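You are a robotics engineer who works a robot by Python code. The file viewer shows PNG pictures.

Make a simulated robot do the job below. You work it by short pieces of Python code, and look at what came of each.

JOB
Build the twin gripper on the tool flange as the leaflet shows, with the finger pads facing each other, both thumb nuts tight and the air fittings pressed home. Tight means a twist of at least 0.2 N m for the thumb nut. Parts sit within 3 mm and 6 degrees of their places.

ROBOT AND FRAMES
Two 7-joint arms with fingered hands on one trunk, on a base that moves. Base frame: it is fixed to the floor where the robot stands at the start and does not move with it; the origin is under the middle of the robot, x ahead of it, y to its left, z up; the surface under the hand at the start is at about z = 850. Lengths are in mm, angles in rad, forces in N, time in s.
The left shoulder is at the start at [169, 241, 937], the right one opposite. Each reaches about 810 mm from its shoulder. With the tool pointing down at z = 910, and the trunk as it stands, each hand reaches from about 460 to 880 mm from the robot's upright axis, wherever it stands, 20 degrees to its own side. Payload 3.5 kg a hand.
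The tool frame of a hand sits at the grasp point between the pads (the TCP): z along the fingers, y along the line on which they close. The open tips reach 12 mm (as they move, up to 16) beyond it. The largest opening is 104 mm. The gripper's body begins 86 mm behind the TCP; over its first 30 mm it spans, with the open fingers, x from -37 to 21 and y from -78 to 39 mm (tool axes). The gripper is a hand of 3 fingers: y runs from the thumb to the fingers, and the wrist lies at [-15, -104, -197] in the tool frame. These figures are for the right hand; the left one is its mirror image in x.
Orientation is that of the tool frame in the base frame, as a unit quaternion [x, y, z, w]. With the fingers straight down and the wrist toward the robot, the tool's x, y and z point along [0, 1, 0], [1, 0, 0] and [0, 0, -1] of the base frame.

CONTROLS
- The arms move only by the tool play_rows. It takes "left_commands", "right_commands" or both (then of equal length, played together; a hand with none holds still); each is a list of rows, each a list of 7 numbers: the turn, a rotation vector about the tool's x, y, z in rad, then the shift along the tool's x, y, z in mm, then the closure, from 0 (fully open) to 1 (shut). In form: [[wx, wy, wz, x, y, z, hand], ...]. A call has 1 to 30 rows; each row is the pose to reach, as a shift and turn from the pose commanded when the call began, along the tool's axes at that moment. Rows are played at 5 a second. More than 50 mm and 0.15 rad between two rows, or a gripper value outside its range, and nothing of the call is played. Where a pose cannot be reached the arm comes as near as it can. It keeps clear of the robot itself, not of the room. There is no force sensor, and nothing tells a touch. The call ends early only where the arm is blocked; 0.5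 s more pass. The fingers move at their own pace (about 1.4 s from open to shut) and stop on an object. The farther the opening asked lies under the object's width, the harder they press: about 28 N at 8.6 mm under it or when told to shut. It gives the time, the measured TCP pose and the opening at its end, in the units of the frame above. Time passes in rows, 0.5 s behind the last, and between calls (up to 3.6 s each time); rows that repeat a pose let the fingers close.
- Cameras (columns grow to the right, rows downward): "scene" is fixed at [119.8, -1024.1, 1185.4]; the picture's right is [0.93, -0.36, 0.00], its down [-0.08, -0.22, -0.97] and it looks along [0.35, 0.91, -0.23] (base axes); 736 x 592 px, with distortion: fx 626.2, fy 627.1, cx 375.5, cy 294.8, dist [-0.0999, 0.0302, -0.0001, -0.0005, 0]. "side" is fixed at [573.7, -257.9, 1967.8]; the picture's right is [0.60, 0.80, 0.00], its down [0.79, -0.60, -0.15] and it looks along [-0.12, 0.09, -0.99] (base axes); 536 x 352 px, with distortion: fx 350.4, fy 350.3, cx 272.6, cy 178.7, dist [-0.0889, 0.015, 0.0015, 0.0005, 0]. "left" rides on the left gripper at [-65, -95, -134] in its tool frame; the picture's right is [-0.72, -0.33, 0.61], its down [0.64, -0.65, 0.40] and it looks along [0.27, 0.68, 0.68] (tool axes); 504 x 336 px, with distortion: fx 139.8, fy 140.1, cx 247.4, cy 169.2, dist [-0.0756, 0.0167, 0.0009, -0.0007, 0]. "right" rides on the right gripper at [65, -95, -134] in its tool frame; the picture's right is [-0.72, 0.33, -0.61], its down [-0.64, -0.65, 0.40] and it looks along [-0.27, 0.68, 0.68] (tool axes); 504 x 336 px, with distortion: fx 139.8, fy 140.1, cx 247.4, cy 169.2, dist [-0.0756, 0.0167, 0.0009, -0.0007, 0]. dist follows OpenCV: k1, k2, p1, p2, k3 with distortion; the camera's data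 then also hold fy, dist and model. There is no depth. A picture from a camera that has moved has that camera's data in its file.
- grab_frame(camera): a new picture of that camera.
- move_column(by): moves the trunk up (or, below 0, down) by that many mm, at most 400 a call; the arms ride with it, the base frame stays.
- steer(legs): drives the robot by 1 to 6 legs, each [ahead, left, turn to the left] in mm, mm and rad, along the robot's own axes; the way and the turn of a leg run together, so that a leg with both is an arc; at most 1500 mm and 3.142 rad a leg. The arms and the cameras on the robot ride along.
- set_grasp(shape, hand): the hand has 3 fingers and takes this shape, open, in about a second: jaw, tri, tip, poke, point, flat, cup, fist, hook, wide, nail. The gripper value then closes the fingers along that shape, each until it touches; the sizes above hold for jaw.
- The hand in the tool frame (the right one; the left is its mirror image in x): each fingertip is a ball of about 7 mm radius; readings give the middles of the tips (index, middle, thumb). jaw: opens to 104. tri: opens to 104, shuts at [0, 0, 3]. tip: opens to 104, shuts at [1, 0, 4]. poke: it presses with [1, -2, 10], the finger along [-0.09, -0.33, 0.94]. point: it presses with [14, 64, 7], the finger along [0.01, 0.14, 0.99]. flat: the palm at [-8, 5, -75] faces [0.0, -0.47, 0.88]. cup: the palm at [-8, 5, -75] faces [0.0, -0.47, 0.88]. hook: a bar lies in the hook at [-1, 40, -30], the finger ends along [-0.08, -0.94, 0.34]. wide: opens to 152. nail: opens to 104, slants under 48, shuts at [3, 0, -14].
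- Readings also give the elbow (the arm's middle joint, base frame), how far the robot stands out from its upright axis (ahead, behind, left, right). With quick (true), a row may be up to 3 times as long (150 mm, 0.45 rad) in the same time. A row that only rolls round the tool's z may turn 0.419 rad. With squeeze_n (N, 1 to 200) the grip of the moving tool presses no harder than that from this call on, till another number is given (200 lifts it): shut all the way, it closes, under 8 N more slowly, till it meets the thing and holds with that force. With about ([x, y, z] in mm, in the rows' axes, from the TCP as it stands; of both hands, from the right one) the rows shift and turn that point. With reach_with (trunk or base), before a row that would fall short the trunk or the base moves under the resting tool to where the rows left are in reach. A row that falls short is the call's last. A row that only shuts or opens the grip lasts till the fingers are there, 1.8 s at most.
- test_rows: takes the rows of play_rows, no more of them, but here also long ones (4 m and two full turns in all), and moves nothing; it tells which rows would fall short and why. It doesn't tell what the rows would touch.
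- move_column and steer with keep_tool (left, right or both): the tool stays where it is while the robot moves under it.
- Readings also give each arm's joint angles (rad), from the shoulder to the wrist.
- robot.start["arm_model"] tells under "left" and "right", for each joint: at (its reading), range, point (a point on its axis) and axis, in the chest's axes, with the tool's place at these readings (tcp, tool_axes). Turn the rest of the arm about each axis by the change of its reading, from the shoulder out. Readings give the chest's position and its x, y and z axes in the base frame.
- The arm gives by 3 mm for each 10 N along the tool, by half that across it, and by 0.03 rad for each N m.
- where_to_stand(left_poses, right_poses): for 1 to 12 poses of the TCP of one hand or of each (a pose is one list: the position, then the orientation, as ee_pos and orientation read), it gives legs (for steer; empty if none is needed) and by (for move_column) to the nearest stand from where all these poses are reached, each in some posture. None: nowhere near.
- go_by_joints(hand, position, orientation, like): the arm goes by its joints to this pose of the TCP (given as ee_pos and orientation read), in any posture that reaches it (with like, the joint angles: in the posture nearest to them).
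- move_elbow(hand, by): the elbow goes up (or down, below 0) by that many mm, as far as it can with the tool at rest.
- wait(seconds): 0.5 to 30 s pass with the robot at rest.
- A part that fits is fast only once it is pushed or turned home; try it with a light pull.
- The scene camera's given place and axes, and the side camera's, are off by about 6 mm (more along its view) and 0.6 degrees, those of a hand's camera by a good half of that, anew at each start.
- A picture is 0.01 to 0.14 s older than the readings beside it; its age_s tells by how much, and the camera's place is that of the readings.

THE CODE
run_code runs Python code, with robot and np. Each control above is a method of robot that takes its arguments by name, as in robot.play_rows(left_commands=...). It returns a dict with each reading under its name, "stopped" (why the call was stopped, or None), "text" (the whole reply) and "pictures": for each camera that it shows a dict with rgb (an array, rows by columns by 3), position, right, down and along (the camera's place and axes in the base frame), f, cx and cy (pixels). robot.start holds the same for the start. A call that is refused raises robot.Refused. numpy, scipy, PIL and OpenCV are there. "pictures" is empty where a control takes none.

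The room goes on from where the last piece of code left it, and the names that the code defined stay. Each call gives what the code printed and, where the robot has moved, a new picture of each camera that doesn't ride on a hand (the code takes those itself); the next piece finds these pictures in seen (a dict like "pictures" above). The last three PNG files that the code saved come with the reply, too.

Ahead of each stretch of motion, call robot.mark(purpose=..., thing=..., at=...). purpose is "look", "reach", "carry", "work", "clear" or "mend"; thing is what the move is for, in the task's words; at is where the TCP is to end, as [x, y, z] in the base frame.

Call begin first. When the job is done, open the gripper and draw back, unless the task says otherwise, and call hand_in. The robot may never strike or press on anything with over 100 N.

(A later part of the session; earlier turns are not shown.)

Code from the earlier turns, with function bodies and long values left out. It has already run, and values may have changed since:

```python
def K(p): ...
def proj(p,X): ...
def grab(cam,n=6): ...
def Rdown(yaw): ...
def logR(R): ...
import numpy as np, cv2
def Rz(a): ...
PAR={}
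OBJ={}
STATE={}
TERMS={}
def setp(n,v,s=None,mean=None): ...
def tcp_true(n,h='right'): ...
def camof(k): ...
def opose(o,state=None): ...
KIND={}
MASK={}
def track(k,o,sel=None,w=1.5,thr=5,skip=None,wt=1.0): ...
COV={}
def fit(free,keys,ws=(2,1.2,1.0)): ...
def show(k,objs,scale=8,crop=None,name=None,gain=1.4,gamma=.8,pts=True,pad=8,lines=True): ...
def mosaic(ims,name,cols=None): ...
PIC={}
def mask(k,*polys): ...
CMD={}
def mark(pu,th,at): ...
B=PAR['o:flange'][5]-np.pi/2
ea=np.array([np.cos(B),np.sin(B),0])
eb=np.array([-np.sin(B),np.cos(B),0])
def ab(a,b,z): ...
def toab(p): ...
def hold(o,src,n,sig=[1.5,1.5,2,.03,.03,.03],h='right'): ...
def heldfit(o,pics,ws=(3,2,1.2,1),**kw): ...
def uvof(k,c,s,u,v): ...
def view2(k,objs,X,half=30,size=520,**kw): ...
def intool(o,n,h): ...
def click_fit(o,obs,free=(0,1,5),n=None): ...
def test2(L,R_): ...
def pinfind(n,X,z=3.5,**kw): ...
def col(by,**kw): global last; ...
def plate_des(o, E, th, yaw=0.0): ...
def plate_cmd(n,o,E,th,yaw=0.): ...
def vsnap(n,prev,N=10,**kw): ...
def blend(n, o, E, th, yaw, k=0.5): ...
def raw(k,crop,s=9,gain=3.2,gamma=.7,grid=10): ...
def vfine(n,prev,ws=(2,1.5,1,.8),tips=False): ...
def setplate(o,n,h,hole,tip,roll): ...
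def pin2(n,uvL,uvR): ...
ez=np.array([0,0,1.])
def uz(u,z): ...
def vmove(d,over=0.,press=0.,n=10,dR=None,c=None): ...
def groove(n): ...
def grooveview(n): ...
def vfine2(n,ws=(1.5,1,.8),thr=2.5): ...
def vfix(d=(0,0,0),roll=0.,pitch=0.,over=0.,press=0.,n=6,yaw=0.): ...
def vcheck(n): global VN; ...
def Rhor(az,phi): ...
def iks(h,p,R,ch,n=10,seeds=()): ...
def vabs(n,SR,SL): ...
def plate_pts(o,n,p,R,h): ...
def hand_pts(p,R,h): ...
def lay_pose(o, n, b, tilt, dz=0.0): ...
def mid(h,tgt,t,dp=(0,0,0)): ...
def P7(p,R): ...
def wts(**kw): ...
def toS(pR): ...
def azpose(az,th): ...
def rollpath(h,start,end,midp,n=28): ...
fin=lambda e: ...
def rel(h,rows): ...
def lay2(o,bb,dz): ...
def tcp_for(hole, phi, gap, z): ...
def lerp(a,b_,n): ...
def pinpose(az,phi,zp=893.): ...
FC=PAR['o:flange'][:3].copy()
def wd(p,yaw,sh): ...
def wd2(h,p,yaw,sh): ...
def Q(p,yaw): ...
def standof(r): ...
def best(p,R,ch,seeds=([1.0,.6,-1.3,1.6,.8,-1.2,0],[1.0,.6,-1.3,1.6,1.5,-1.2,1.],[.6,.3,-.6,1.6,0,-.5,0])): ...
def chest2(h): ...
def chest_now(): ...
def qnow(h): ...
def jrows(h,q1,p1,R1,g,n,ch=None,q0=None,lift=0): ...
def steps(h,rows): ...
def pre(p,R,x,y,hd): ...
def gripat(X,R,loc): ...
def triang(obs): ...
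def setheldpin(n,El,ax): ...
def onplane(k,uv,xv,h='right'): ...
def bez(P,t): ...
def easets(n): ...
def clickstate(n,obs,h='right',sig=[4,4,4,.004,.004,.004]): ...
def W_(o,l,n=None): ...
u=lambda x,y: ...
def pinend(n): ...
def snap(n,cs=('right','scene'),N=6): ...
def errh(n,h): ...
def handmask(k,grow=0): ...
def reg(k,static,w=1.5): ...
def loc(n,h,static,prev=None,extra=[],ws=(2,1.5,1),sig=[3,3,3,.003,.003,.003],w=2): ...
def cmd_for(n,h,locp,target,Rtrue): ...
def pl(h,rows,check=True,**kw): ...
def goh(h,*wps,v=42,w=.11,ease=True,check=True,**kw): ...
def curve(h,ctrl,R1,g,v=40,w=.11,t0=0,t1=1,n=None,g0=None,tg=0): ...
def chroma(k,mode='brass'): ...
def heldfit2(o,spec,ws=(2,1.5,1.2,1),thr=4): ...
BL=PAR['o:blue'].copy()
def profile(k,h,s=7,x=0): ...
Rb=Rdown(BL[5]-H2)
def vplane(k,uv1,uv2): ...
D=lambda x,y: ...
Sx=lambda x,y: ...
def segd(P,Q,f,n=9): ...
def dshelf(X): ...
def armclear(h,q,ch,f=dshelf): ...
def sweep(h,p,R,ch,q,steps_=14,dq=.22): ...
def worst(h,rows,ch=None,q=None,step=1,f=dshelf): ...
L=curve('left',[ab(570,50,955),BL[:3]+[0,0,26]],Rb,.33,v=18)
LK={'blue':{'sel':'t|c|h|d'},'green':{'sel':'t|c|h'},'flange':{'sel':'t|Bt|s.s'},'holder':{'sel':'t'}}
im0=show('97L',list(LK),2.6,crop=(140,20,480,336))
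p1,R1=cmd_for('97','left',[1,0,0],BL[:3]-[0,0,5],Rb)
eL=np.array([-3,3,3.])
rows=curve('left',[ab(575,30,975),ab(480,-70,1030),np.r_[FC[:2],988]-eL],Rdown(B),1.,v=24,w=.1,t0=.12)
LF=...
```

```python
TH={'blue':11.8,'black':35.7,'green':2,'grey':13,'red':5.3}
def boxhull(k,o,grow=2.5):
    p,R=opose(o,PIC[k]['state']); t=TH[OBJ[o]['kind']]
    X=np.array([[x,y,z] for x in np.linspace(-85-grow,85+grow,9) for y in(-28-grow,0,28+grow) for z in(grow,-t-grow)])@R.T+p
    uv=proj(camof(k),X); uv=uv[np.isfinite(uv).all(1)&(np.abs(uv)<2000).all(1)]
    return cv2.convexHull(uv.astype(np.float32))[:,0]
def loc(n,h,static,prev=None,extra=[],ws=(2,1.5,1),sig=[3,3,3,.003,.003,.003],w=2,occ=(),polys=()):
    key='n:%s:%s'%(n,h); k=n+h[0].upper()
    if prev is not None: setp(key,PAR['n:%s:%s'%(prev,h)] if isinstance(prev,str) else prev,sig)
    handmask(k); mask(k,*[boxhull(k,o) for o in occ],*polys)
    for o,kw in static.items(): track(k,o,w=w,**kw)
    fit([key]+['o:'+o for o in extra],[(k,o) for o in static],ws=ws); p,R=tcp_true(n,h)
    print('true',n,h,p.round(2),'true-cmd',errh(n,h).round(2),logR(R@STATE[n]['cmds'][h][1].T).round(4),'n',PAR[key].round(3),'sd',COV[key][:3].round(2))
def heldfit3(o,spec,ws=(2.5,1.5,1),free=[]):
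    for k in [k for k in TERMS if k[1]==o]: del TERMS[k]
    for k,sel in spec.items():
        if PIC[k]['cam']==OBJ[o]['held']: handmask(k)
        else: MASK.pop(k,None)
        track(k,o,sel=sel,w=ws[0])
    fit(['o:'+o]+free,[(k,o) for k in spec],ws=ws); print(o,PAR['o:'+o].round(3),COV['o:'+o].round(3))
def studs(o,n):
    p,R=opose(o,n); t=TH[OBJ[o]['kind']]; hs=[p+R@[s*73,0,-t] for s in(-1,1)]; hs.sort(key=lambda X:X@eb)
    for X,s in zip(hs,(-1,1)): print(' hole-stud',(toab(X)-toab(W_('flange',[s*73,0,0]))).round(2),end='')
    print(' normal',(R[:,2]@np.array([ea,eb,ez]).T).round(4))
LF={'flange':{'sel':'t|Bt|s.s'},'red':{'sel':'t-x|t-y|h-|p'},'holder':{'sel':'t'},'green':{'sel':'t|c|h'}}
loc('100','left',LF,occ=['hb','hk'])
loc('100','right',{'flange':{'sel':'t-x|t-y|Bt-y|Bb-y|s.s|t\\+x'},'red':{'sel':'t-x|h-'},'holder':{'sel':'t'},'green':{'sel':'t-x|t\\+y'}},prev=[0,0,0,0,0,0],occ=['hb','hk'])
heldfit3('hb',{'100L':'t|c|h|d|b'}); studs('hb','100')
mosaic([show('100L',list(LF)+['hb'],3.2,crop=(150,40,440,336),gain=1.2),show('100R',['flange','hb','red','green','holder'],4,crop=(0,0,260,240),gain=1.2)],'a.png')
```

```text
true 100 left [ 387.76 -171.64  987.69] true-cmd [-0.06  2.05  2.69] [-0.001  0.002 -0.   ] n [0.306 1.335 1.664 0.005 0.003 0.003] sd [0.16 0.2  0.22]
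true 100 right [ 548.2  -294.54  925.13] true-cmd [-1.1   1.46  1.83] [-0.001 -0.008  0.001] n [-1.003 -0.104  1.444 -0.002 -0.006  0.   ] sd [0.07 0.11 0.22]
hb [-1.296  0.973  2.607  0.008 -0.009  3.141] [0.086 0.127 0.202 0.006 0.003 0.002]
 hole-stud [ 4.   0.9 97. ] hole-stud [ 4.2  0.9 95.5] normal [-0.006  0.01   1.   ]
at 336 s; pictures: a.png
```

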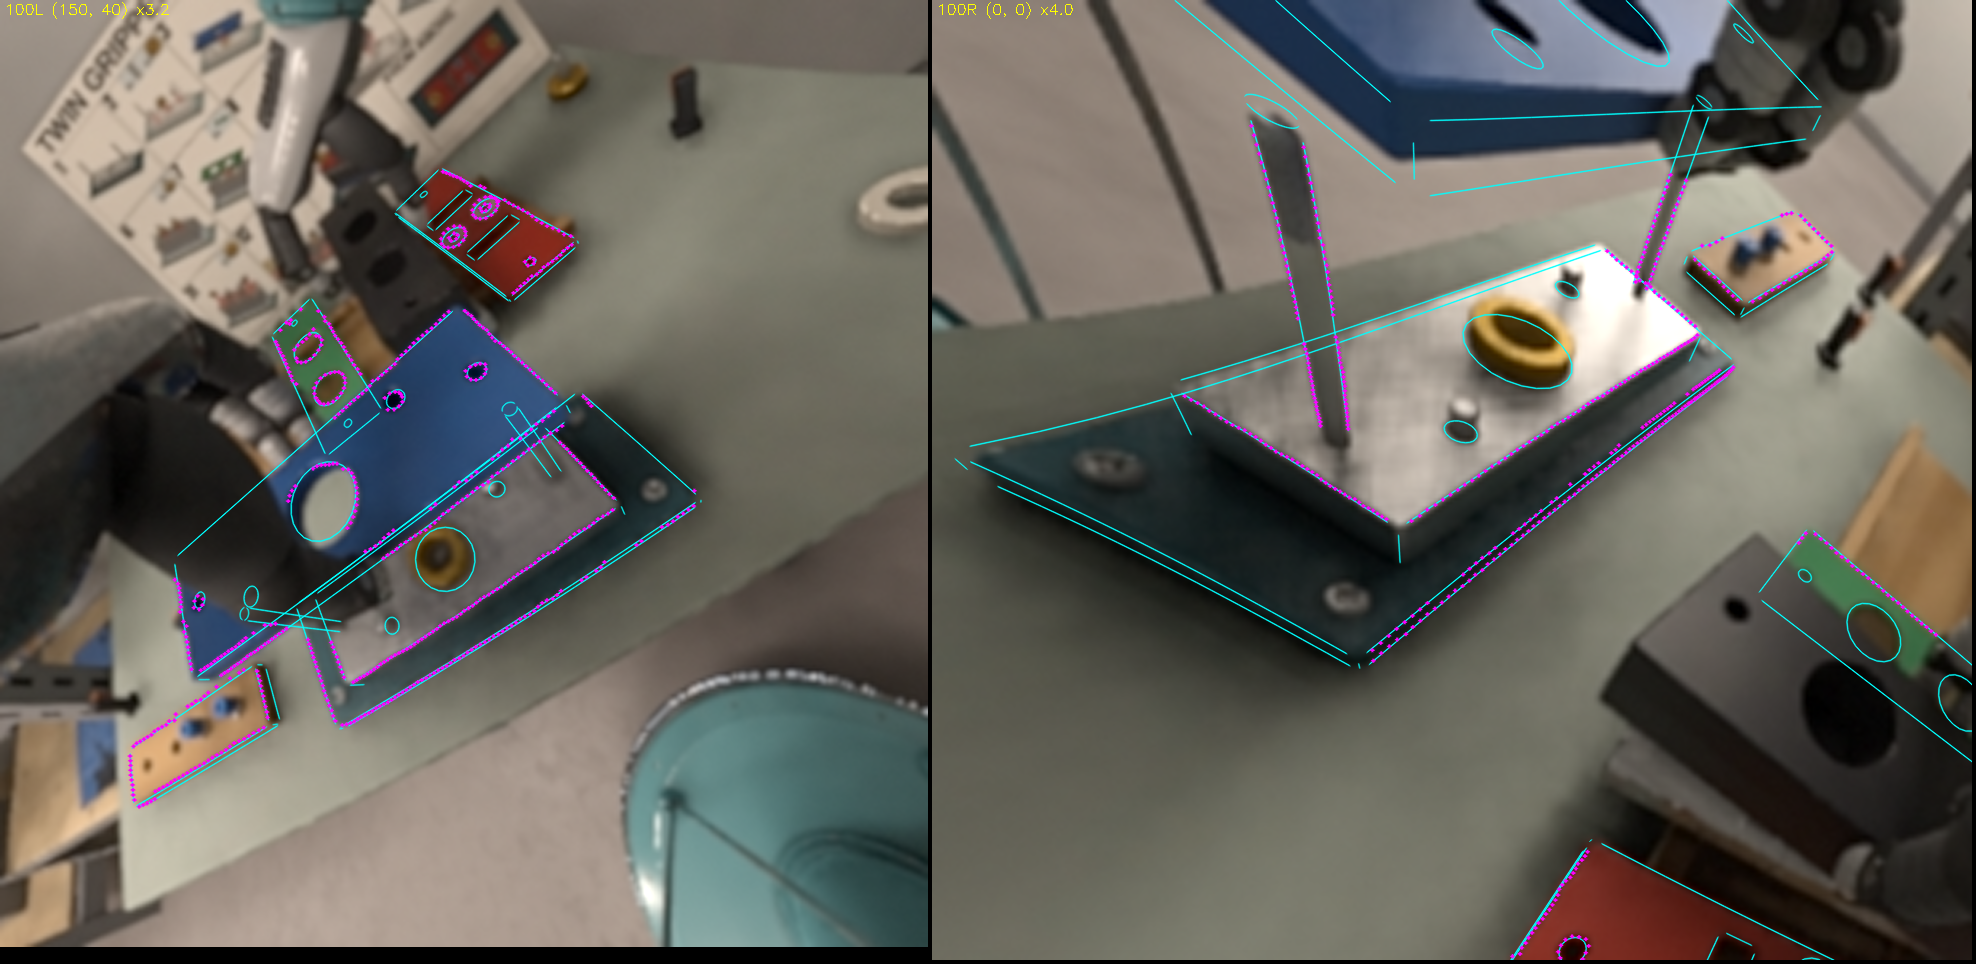

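```python
u=lambda x,y:uvof('100R',(0,0),4,x-932,y)
print(opose('hb','100')[1][:,0]@eb, KIND['blue'][0](np.array([150,150,100.])).keys())
p,R=opose('hb','100'); sx=-np.sign(R[:,0]@eb); sy=np.sign(R[:,1]@ea)
pL=lambda l:proj(camof('100L'),p+R@np.array(l,float))[0]
click_fit('hb',[('100R',u(1402,80),[85*sx,28*sy,0]),('100R',u(1398,158),[85*sx,28*sy,-11.8]),('100R',u(1505,18),[45*sx,14*sy,0])]+[('100L',pL(l),l) for l in([73,0,0],[-73,0,0],[85*sx,28,0],[85*sx,-28,0],[0,0,0])],free=(0,1,2,3,4,5),n='100')
heldfit3('hb',{'100L':'t|c|h|d','100R':'t|b|v|c|d'},ws=(2,1.5,1)); studs('hb','100')
mosaic([show('100L',['hb'],6,crop=(190,120,350,270),gain=1.2),show('100R',['flange','hb'],5,crop=(40,0,240,140),gain=1.2)],'a.png')
```

```text
0.9999474950673324 dict_keys(['t+y', 't-x', 't-y', 't+x', 'b+y', 'b+x', 'i+x+y', 'v+x-y', 'v-x+y', 'h+', 'h-', 'c', 'd+', 'd-'])
[-1.785 -0.859  4.691 -0.015 -0.035  3.137] [-1.5 -0.7 -0.2  1.5  1.4  0.3 -0.1  1.2 -0.6 -0.3 -0.1 -0.4 -0.5 -0.7 -0.8  1. ]
hb [-1.549 -1.143  4.083  0.029 -0.027  3.133] [0.057 0.073 0.067 0.004 0.001 0.001]
 hole-stud [ 1.5  1.  99.8] hole-stud [ 3.   0.9 95.8] normal [-0.028  0.028  0.999]
at 336 s; pictures: a.png
```

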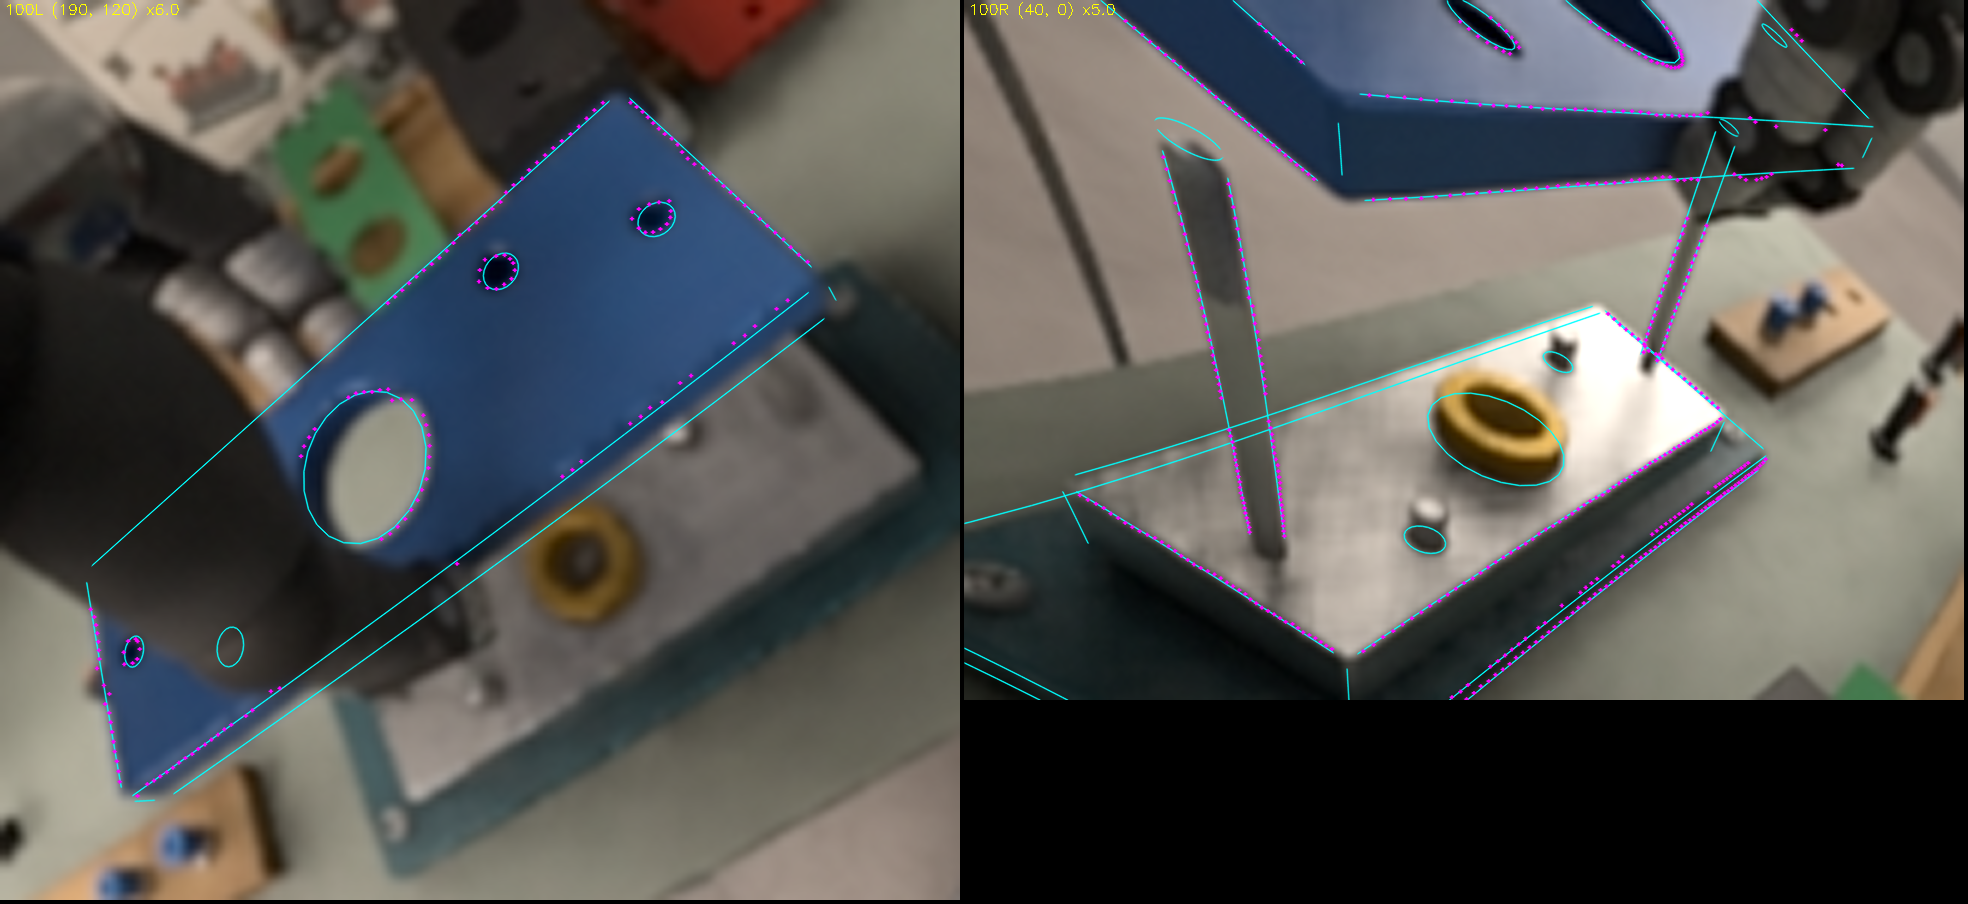

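```python
def plate_cmd(n,o,zbot,off=(0,0)):
    h=OBJ[o]['held']; tp,tR=tcp_true(n,h); p,R=opose(o,n); t=TH[OBJ[o]['kind']]
    Rw=Rz(PAR['o:flange'][5]); 
    if R[:,0]@Rw[:,0]<0: Rw=Rz(PAR['o:flange'][5]+np.pi)
    dR=Rw@R.T; X=p-R[:,2]*t; tgt=np.r_[FC[:2],zbot]+off[0]*ea+off[1]*eb; cp,cR=STATE[n]['cmds'][h]
    return cp+(tgt+dR@(tp-X)-tp),dR@cR
p1,R1=plate_cmd('100','hb',967); print(toab(p1)-toab(CMD['left'][0]))
goh('left',(p1,R1,1.,6),w=.02)
snap('101',('left','right'))
loc('101','left',LF,prev='100',occ=['hb','hk'])
RF={'flange':{'sel':'t-x|t-y|Bt-y|Bb-y|s.s|t\\+x'},'red':{'sel':'t-x|h-'},'holder':{'sel':'t'},'green':{'sel':'t-x|t\\+y'}}
loc('101','right',RF,prev='100',occ=['hb','hk']); studs('hb','101')
setp('o:hb',PAR['o:hb'],[1,1,1,.02,.02,.02])
heldfit3('hb',{'101L':'t|c|h|d','101R':'t|b|v|c|d|h'},ws=(2,1.5,1)); studs('hb','101')
mosaic([show('101L',['hb','flange'],6,crop=(190,120,350,270),gain=1.2),show('101R',['flange','hb'],5,crop=(40,0,240,140),gain=1.2)],'a.png')
```

```text
[ -2.   -1.1 -13. ]
t=337.7 stop=None pos=[ 385.5 -174.9  971.9] yaw=-0.208 tilt=[-0.023  0.028] gap=49.9 tips=[[-6.3, 31.5, 3.3], [11.9, 32.0, 4.0], [0.0, -33.9, 2.4]]
  q=[1.82, 0.103, -1.925, 2.194, 0.922, -1.489, 2.046] elbow=[402.2, 89.4, 1271.0] chest=[70.9, -134.5, 1240.1] base=[31.8, -134.4, -0.055]
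  read-cmd=[-0.1 -0.5 -0.1] rot=[-0.005  0.001 -0.004]
  TEXT: left joints allow a turn about the tool's z of: [1.222, -1.222]
true 101 left [ 385.69 -172.95  973.51] true-cmd [0.11 1.41 1.55] [-0.001  0.002 -0.001] n [0.425 1.482 1.835 0.003 0.002 0.003] sd [0.14 0.2  0.22]
true 101 right [ 548.01 -294.57  924.95] true-cmd [-1.29  1.43  1.65] [-0.001 -0.01   0.   ] n [-0.942 -0.388  1.911 -0.003 -0.008 -0.   ] sd [0.08 0.12 0.23]
 hole-stud [ 0.2 -0.6 83.7] hole-stud [ 0.3 -0.6 83.6] normal [-0.     0.001  1.   ]
hb [-1.585 -1.594  4.186  0.028 -0.024  3.13 ] [0.057 0.056 0.054 0.003 0.001 0.001]
 hole-stud [-0.4 -0.5 83.6] hole-stud [ 0.  -0.5 83.9] normal [ 0.001 -0.002  1.   ]
at 338 s; pictures: scene, side, a.png
```

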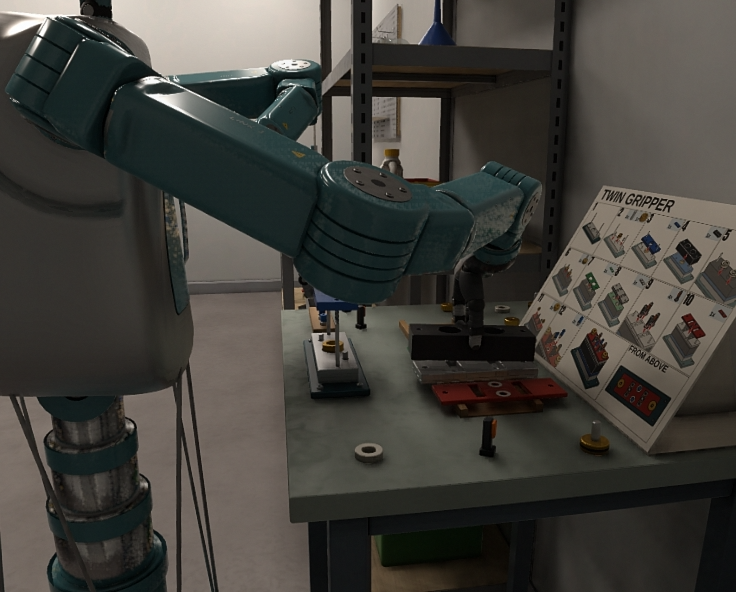

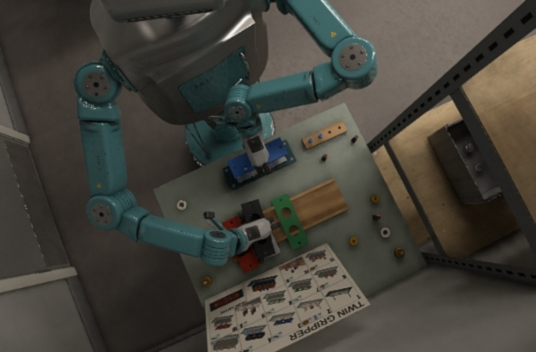

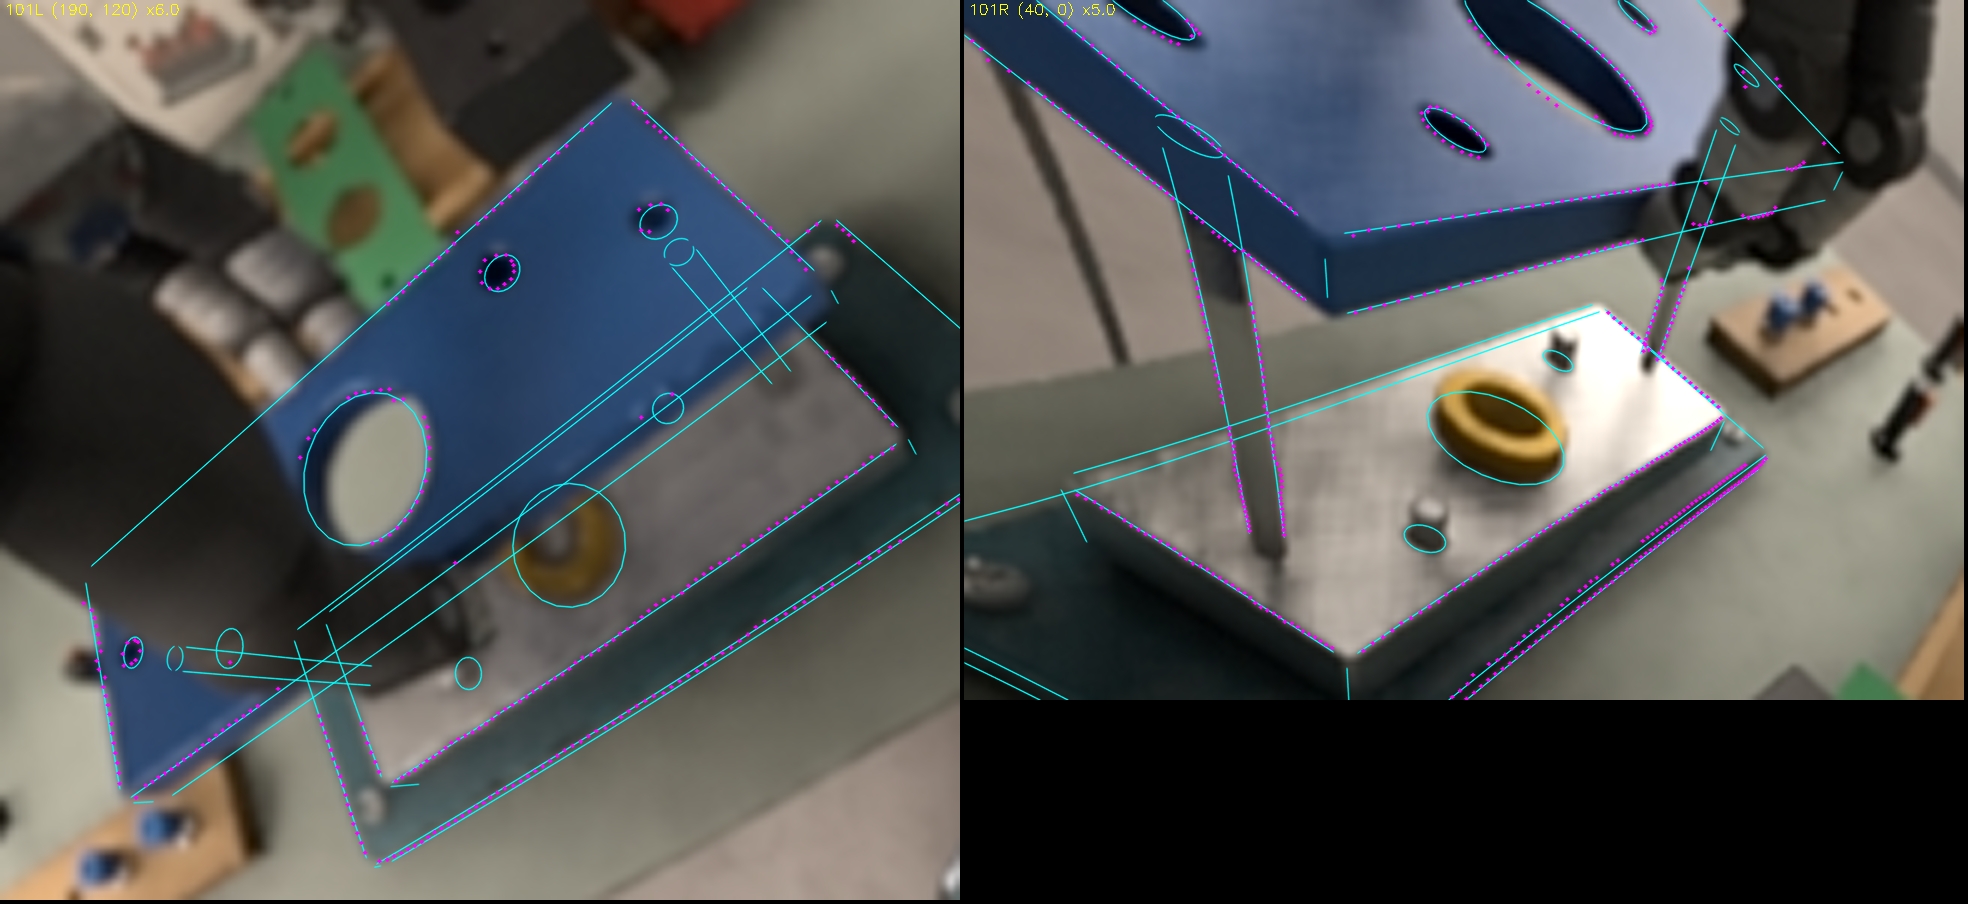

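```python
def addpic(n,c,N=6):
    p=grab(c,N); p['cam']=c; p['state']=n; PIC[n+(c[0].upper() if c!='side' else 'D')]=p
addpic('101','scene'); addpic('101','side')
mosaic([view2('101S',['hb','flange'],W_('flange',[-73,0,80]),30,900,gain=2,lines=True),view2('101D',['hb'],W_('flange',[0,0,90]),45,900,gain=1.5)],'a.png')
```

```text
at 338 s; pictures: a.png
```

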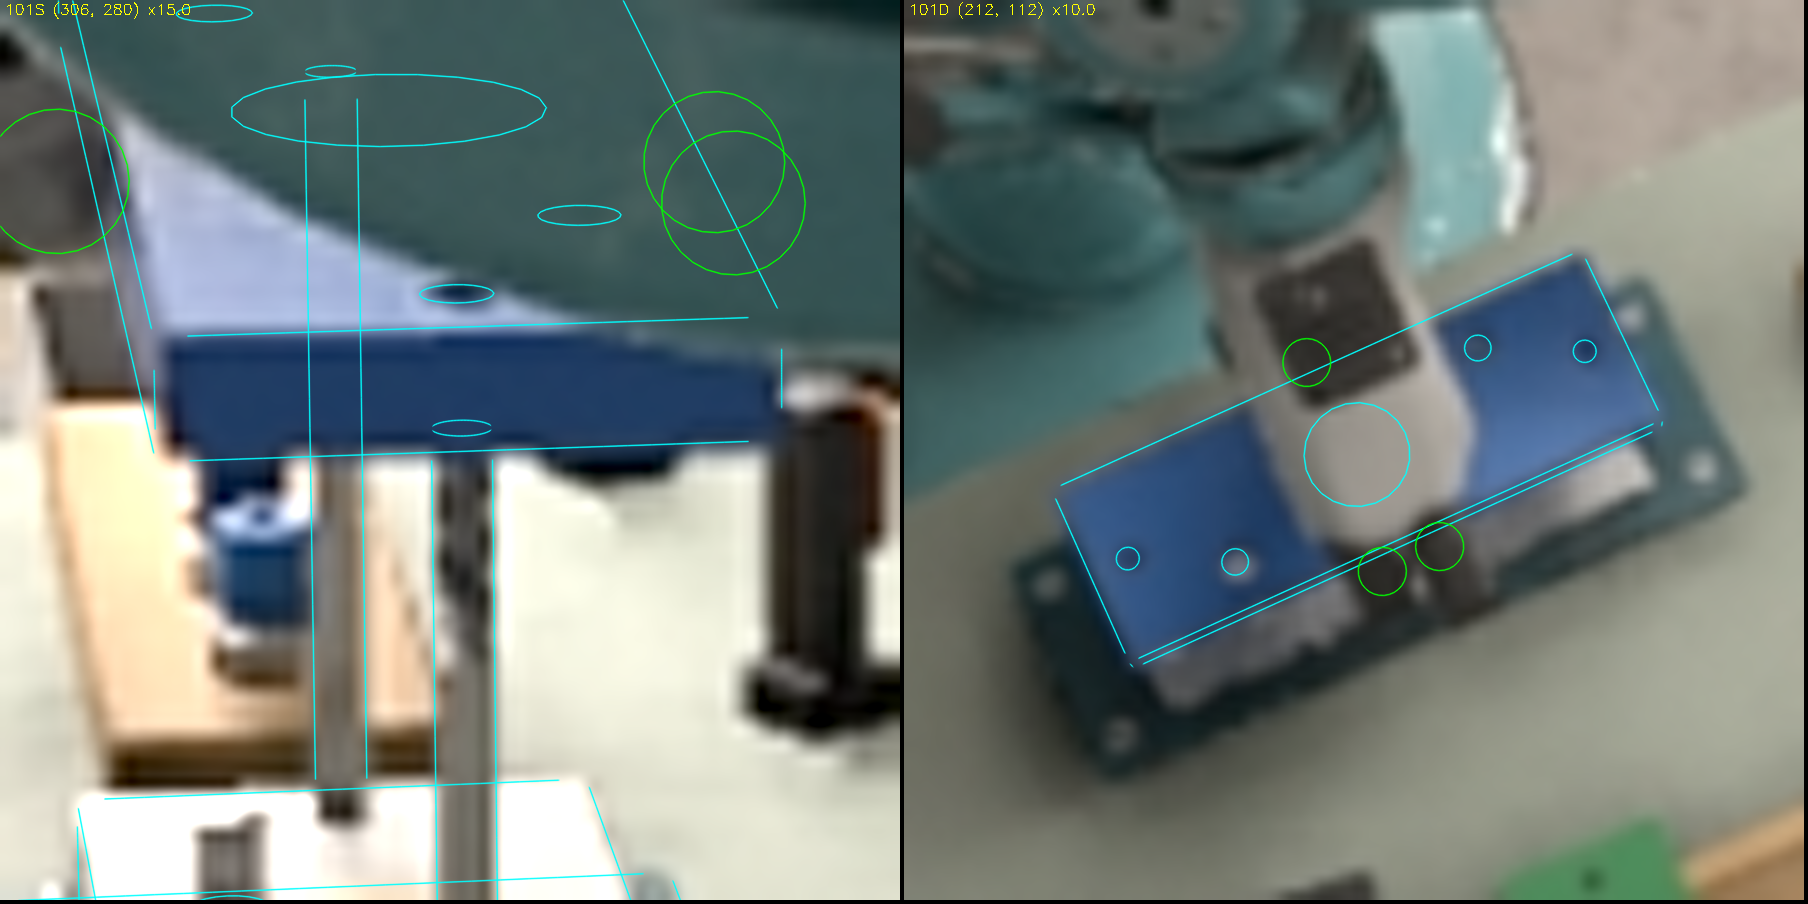

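```python
p0,R0=CMD['left']; d=.5*eb+.1*ea
pl('left',[(p0+d+[0,0,-z],R0,1.) for z in (1.5,4,8,13,18)])
snap('102',('left','right','scene'))
loc('102','left',LF,prev='101',occ=['hb','hk']); loc('102','right',RF,prev='101',occ=['hb','hk']); studs('hb','102')
mosaic([show('102L',['hb','flange'],6,crop=(190,120,350,270),gain=1.2,pts=False),show('102R',['flange','hb'],5,crop=(40,0,240,140),gain=1.2,pts=False)],'a.png')
```

```text
t=339.6 stop=None pos=[ 385.7 -172.4  953.8] yaw=-0.208 tilt=[-0.019  0.026] gap=49.9 tips=[[-6.3, 31.5, 3.3], [11.9, 32.0, 4.0], [0.0, -33.9, 2.4]]
  q=[1.784, 0.098, -1.962, 2.18, 0.869, -1.48, 2.058] elbow=[406.0, 91.7, 1257.9] chest=[70.9, -134.5, 1240.1] base=[31.8, -134.4, -0.055]
  read-cmd=[-0.1  1.5 -0.2] rot=[-0.007 -0.003 -0.004]
  TEXT: left joints allow a turn about the tool's z of: [1.396, -1.222]
true 102 left [ 386.52 -171.55  956.46] true-cmd [0.74 2.34 2.5 ] [-0.003  0.003 -0.001] n [1.137 0.848 2.15  0.002 0.005 0.003] sd [0.12 0.17 0.2 ]
true 102 right [ 547.76 -294.68  925.21] true-cmd [-1.54  1.32  1.91] [-0.001 -0.013 -0.001] n [-1.24  -0.499  2.177 -0.003 -0.011 -0.001] sd [0.1  0.14 0.24]
 hole-stud [ 0.1  1.  66.7] hole-stud [ 0.5  1.  66.7] normal [ 0.002 -0.     1.   ]
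at 340 s; pictures: scene, side, a.png
```

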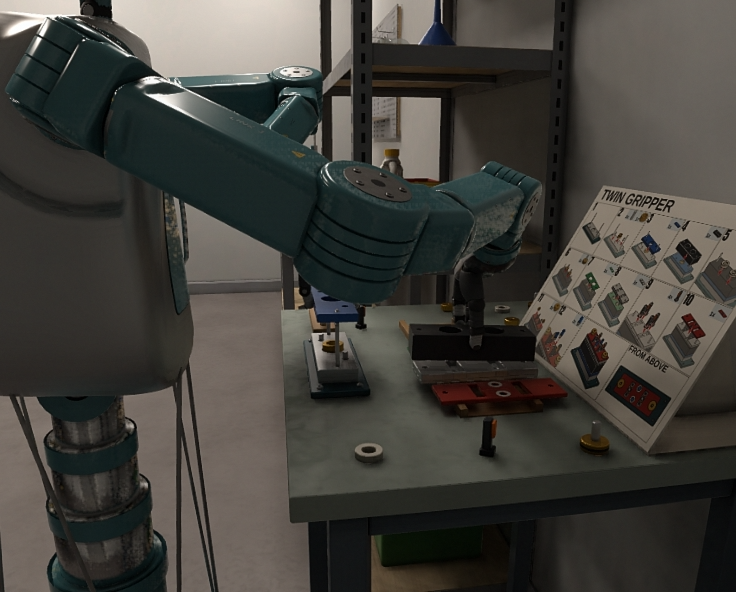

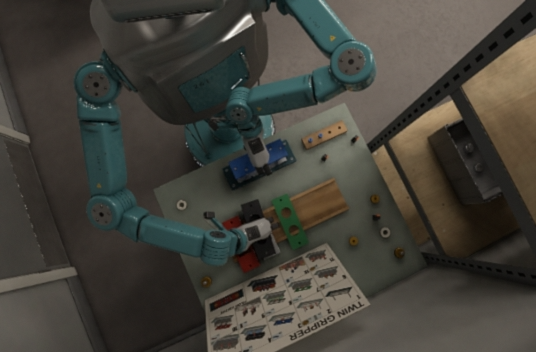

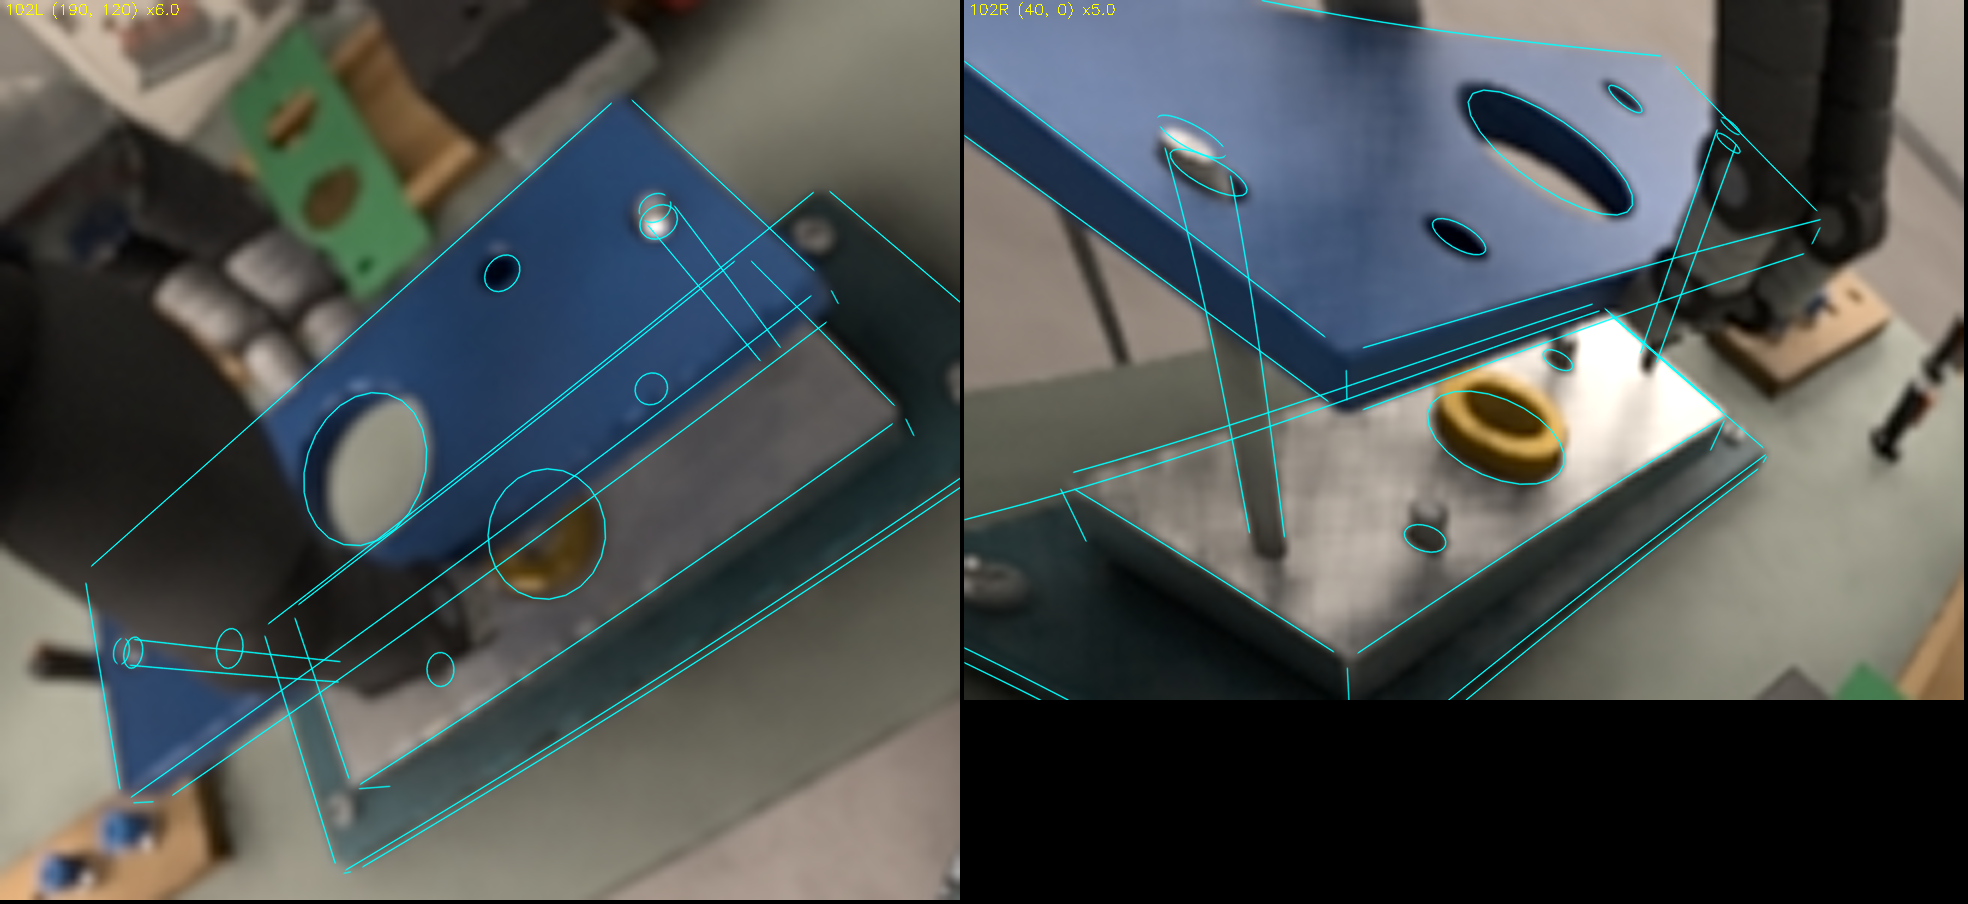

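```python
p0,R0=CMD['left']; d=-1.0*eb-.4*ea
pl('left',[(p0+d+[0,0,-z],R0,1.) for z in (8,20,33,45,53)])
snap('103',('left','right','scene'))
LF2=dict(LF); LF2['flange']={'sel':'Bt|s.s'}
loc('103','left',LF2,prev='102',occ=['hb','hk']); loc('103','right',RF,prev='102',occ=['hb','hk']); studs('hb','103')
heldfit3('hb',{'103L':'t|c|d','103R':'t|b|v|c|d','103S':'t|b|v|c|d'},ws=(1.5,1)); studs('hb','103')
mosaic([show('103L',['hb','flange'],4,crop=(190,120,350,270),gain=1.2,pts=False),show('103R',['flange','hb'],4,crop=(20,20,220,170),gain=1.2,pts=False),view2('103S',['hb','flange'],FC+[0,0,20],36,600,gain=1.8)],'a.png')
```

```text
t=341.1 stop=None pos=[ 384.4 -174.5  903. ] yaw=-0.208 tilt=[-0.02   0.028] gap=49.7 tips=[[-6.3, 31.2, 4.6], [11.9, 32.0, 4.0], [0.0, -33.9, 2.4]]
  q=[1.625, 0.084, -2.04, 2.098, 0.705, -1.473, 2.059] elbow=[402.9, 87.3, 1213.4] chest=[70.1, -135.8, 1242.4] base=[31.8, -134.4, -0.055]
  read-cmd=[-0.8  0.3  2. ] rot=[-0.005 -0.002 -0.004]
  TEXT: left joints allow a turn about the tool's z of: [6.283, -1.396]
true 103 left [ 385.62 -172.85  903.96] true-cmd [0.43 1.93 3.  ] [-0.001  0.003  0.001] n [1.13  0.802 1.842 0.003 0.005 0.003] sd [0.08 0.07 0.16]
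true 103 right [ 548.   -294.33  924.65] true-cmd [-1.3   1.67  1.35] [-0.002 -0.01  -0.001] n [-0.931 -0.241  1.779 -0.004 -0.009 -0.002] sd [0.07 0.17 0.23]
 hole-stud [-0.4 -0.5 14.1] hole-stud [-0.2 -0.5 14.4] normal [ 0.003 -0.002  1.   ]
hb [-1.883 -0.996  3.44   0.024 -0.02   3.128] [0.051 0.044 0.055 0.003 0.001 0.001]
 hole-stud [-0.1 -0.1 13. ] hole-stud [ 0.5 -0.1 13.9] normal [ 0.007 -0.006  1.   ]
at 341 s; pictures: scene, side
```

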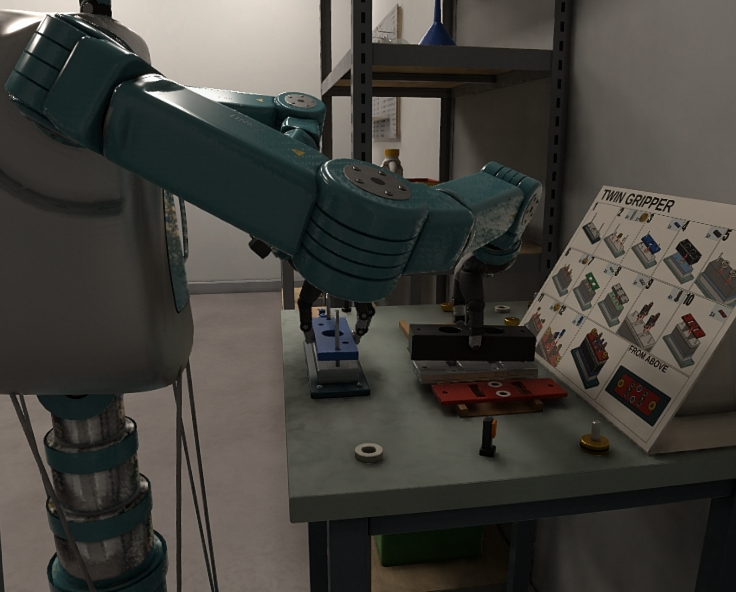

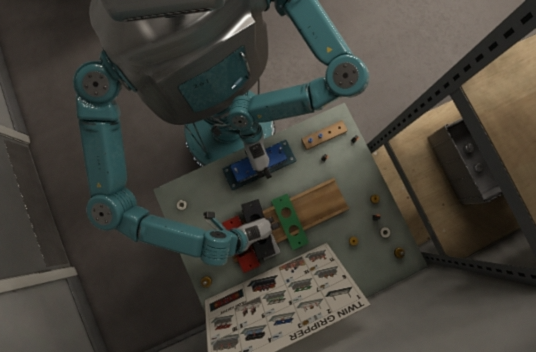

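```python
p0,R0=CMD['left']; d=.2*eb
pl('left',[(p0+d+[0,0,-z],R0,1.) for z in (2.5,5,8,11,13.5)])
snap('104',('left','right','scene'))
loc('104','left',LF2,prev='103',occ=['hb','hk']); loc('104','right',{**RF,'flange':{'sel':'Bt-y|Bb-y|s.s|t-x|t-y'}},prev='103',occ=['hb','hk']); studs('hb','104')
heldfit3('hb',{'104L':'t|c|d','104R':'t|v|c|d','104S':'t|v|c|d'},ws=(1.5,1)); studs('hb','104')
mosaic([show('104L',['hb'],4,crop=(190,120,350,270),gain=1.2,pts=False),show('104R',['hb'],3.6,crop=(20,20,220,170),gain=1.2,pts=False),view2('104S',[],FC+[0,0,10],36,560,gain=1.8,lines=False)],'a.png')
```

```text
t=342.3 stop=None pos=[ 385.4 -174.   889. ] yaw=-0.209 tilt=[-0.02   0.028] gap=49.7 tips=[[-6.3, 31.2, 4.6], [11.9, 32.0, 4.0], [0.0, -33.9, 2.4]]
  q=[1.553, 0.098, -2.032, 2.072, 0.648, -1.492, 2.028] elbow=[401.2, 93.1, 1191.0] chest=[68.9, -134.7, 1243.7] base=[31.8, -134.4, -0.055]
  read-cmd=[0.2 0.6 1.5] rot=[-0.005 -0.002 -0.005]
  TEXT: left joints allow a turn about the tool's z of: [6.283, -1.396]
true 104 left [ 385.73 -172.98  891.18] true-cmd [0.5  1.6  3.72] [-0.003  0.003  0.002] n [1.124 1.308 2.054 0.001 0.005 0.005] sd [0.08 0.06 0.15]
true 104 right [ 547.95 -294.18  924.63] true-cmd [-1.35  1.82  1.33] [-0.002 -0.012 -0.001] n [-1.041 -0.127  1.659 -0.003 -0.01  -0.001] sd [0.07 0.17 0.32]
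 hole-stud [ 0.2 -0.2  0.4] hole-stud [ 0.5 -0.2  1. ] normal [ 0.007 -0.004  1.   ]
hb [-1.896 -0.844  3.244  0.044 -0.026  3.129] [0.062 0.044 0.056 0.002 0.001 0.001]
 hole-stud [ 0.6 -0.3  0.6] hole-stud [ 0.9 -0.3  0.4] normal [-0.014  0.001  1.   ]
at 342 s; pictures: scene, side, a.png
```

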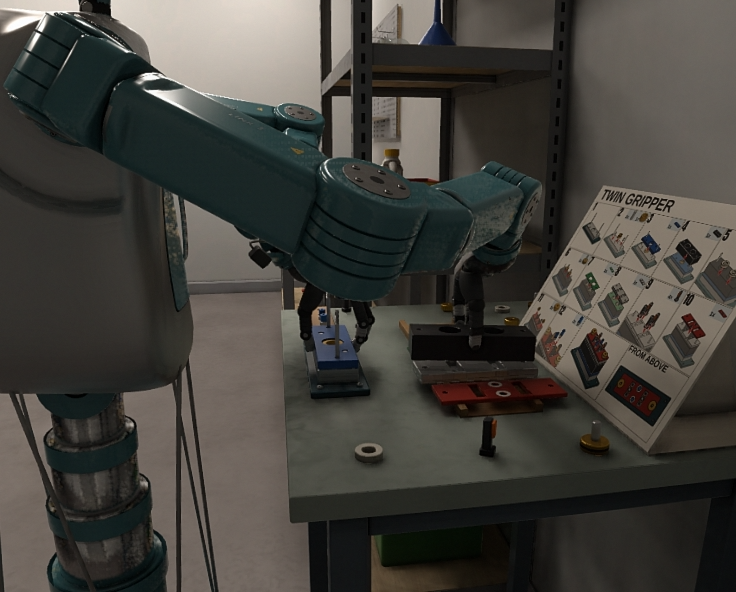

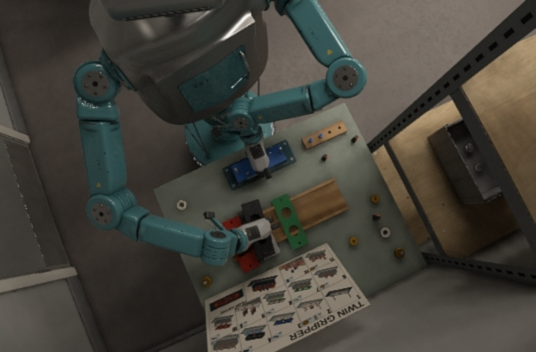

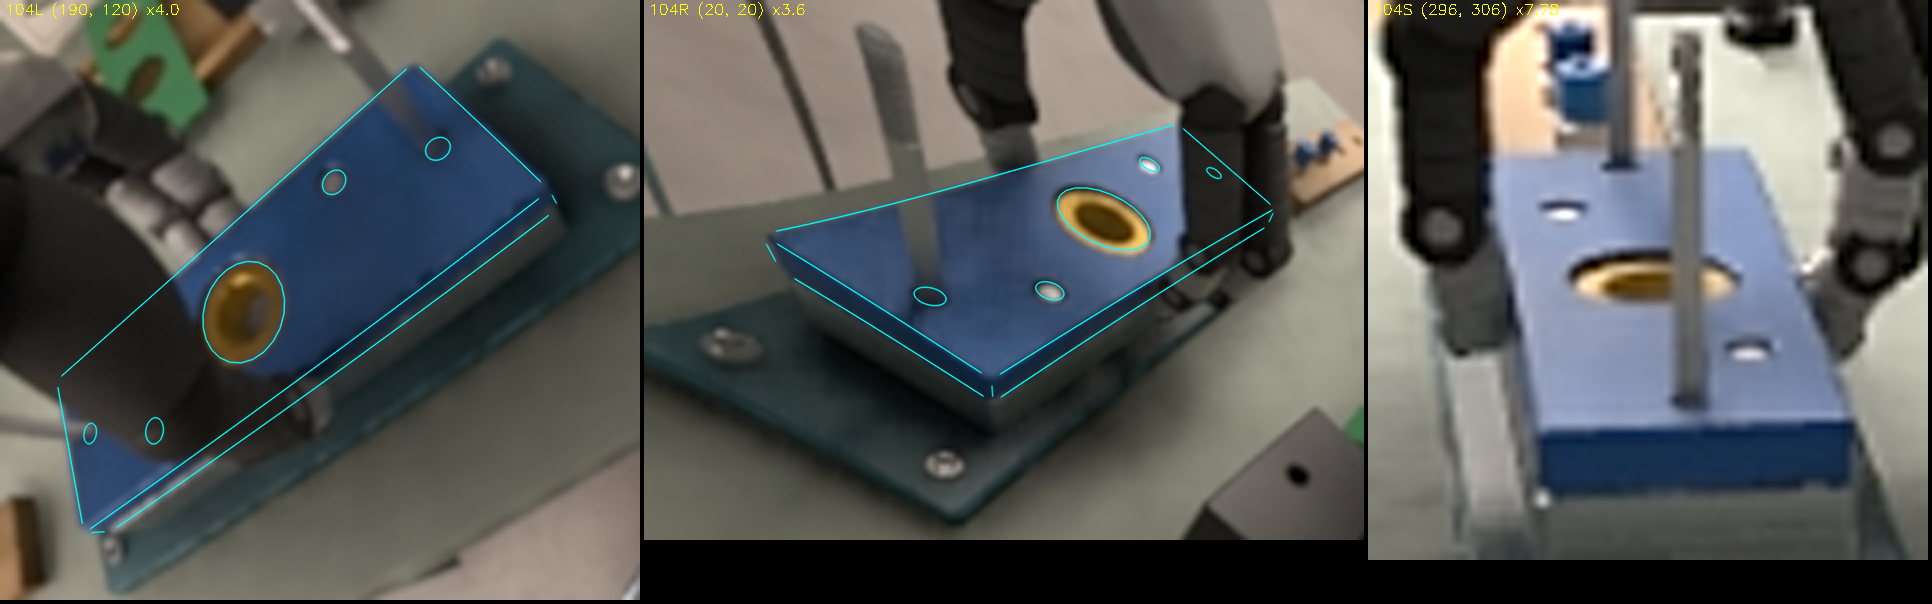

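```python
p0,R0=CMD['left']
mark('clear','blue plate',ab(495,85,1000))
pl('left',[(p0,R0,.33)],check=False)
L=curve('left',[p0+[0,0,110],ab(440,-40,1015),ab(495,85,1000)],Rdown(-1.35),.33,v=26,t0=.35)
R_=curve('right',[ab(585,-170,1010),ab(480,-120,1035),np.r_[FC[:2],1004]],Rdown(B),1.,w=.1,t0=.1)
R_=[(CMD['right'][0],CMD['right'][1],1.)]*2+R_; L=L+[L[-1]]*(len(R_)-len(L))
print(steps('left',L),steps('right',R_),worst('left',L[4:14],step=2),test2(L,R_))
for a,b in zip(L,R_): print(toab(a[0]),toab(b[0]),toab(b[0]+b[1][:,0]*85),toab(b[0]-b[1][:,0]*85))
```

```text
t=343.5 stop=None pos=[ 385.  -174.   888.6] yaw=-0.208 tilt=[-0.02   0.028] gap=69.6 tips=[[-6.6, 41.0, 3.9], [10.7, 42.2, 4.4], [0.2, -42.6, 2.5]]
  q=[1.552, 0.098, -2.033, 2.072, 0.648, -1.491, 2.028] elbow=[401.2, 93.1, 1191.0] chest=[68.7, -134.9, 1243.7] base=[31.7, -134.4, -0.055]
  read-cmd=[-0.2  0.6  1.1] rot=[-0.005 -0.002 -0.004]
  TEXT: left joints allow a turn about the tool's z of: [6.283, -1.396]
(np.float64(15.764556496496027), np.float64(0.10370986274622278)) (np.float64(14.82117815977475), np.float64(0.09475097688304736)) [(91, 91, 0), (84, 84, 0), (94, 96, 0), (105, 106, 0), (104, 110, 0)] True
[413.6 -88.5 895.3] [ 599.7 -172.3  923.3] [ 515.3 -162.1  922.4] [ 684.1 -182.6  924.2]
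[414.  -87.8 911.1] [ 599.7 -172.3  923.3] [ 515.3 -162.1  922.4] [ 684.1 -182.6  924.2]
[415.  -86.  926.7] [ 598.2 -172.   930.6] [ 513.9 -161.8  929.6] [ 682.6 -182.3  931.5]
[416.6 -82.8 942. ] [ 593.9 -170.7  944.6] [ 509.5 -160.4  943.7] [ 678.2 -180.9  945.6]
[419.2 -77.8 956.8] [ 587.6 -168.4  957.9] [ 504.2 -151.7  957. ] [ 671.  -185.   958.8]
[422.9 -70.5 970.2] [ 579.6 -165.1  969.9] [ 498.2 -140.7  969. ] [ 661.  -189.6  970.8]
[427.7 -60.8 981.6] [ 570.1 -161.1  980.6] [ 491.4 -129.   979.7] [ 648.9 -193.1  981.4]
[433.5 -49.1 990.4] [ 559.5 -156.4  989.7] [ 484.2 -117.   989. ] [ 634.9 -195.7  990.5]
[439.8 -36.  996.6] [ 548.  -151.2  997.5] [ 476.7 -104.9  996.7] [ 619.3 -197.5  998.2]
[ 446.3  -22.3 1000.6] [ 535.8 -145.5 1003.8] [ 469.2  -92.7 1003.1] [ 602.4 -198.4 1004.4]
[ 452.9   -8.2 1003. ] [ 523.2 -139.6 1008.7] [ 461.9  -80.7 1008.2] [ 584.5 -198.5 1009.3]
[ 459.5    6.1 1004.3] [ 510.2 -133.5 1012.5] [ 454.8  -69.1 1011.9] [ 565.6 -197.9 1013. ]
[ 466.1   20.4 1004.6] [ 497.  -127.2 1015. ] [ 447.9  -57.8 1014.6] [ 546.1 -196.5 1015.5]
[ 472.6   34.8 1004.3] [ 483.8 -120.7 1016.4] [ 441.5  -47.  1016. ] [ 526.1 -194.4 1016.8]
[ 479.1   49.1 1003.5] [ 470.5 -114.2 1016.7] [ 435.3  -36.8 1016.4] [ 505.6 -191.6 1017. ]
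[ 485.5   63.5 1002.3] [ 457.2 -107.6 1015.9] [ 429.5  -27.3 1015.7] [ 484.9 -188.  1016.2]
[ 491.8   77.8 1000.8] [ 444.  -101.1 1014. ] [ 424.1  -18.5 1013.8] [ 464.  -183.7 1014.2]
[ 495.   85. 1000.] [ 431.1  -94.5 1010.9] [ 419.1  -10.4 1010.8] [ 443.1 -178.7 1011. ]
[ 495.   85. 1000.] [ 418.5  -88.1 1006.6] [ 414.5   -3.2 1006.6] [ 422.5 -173.  1006.7]
[ 495.   85. 1000.] [ 412.3  -84.9 1004. ] [ 412.3    0.1 1004. ] [ 412.3 -169.9 1004. ]
at 344 s; pictures: scene, side
```

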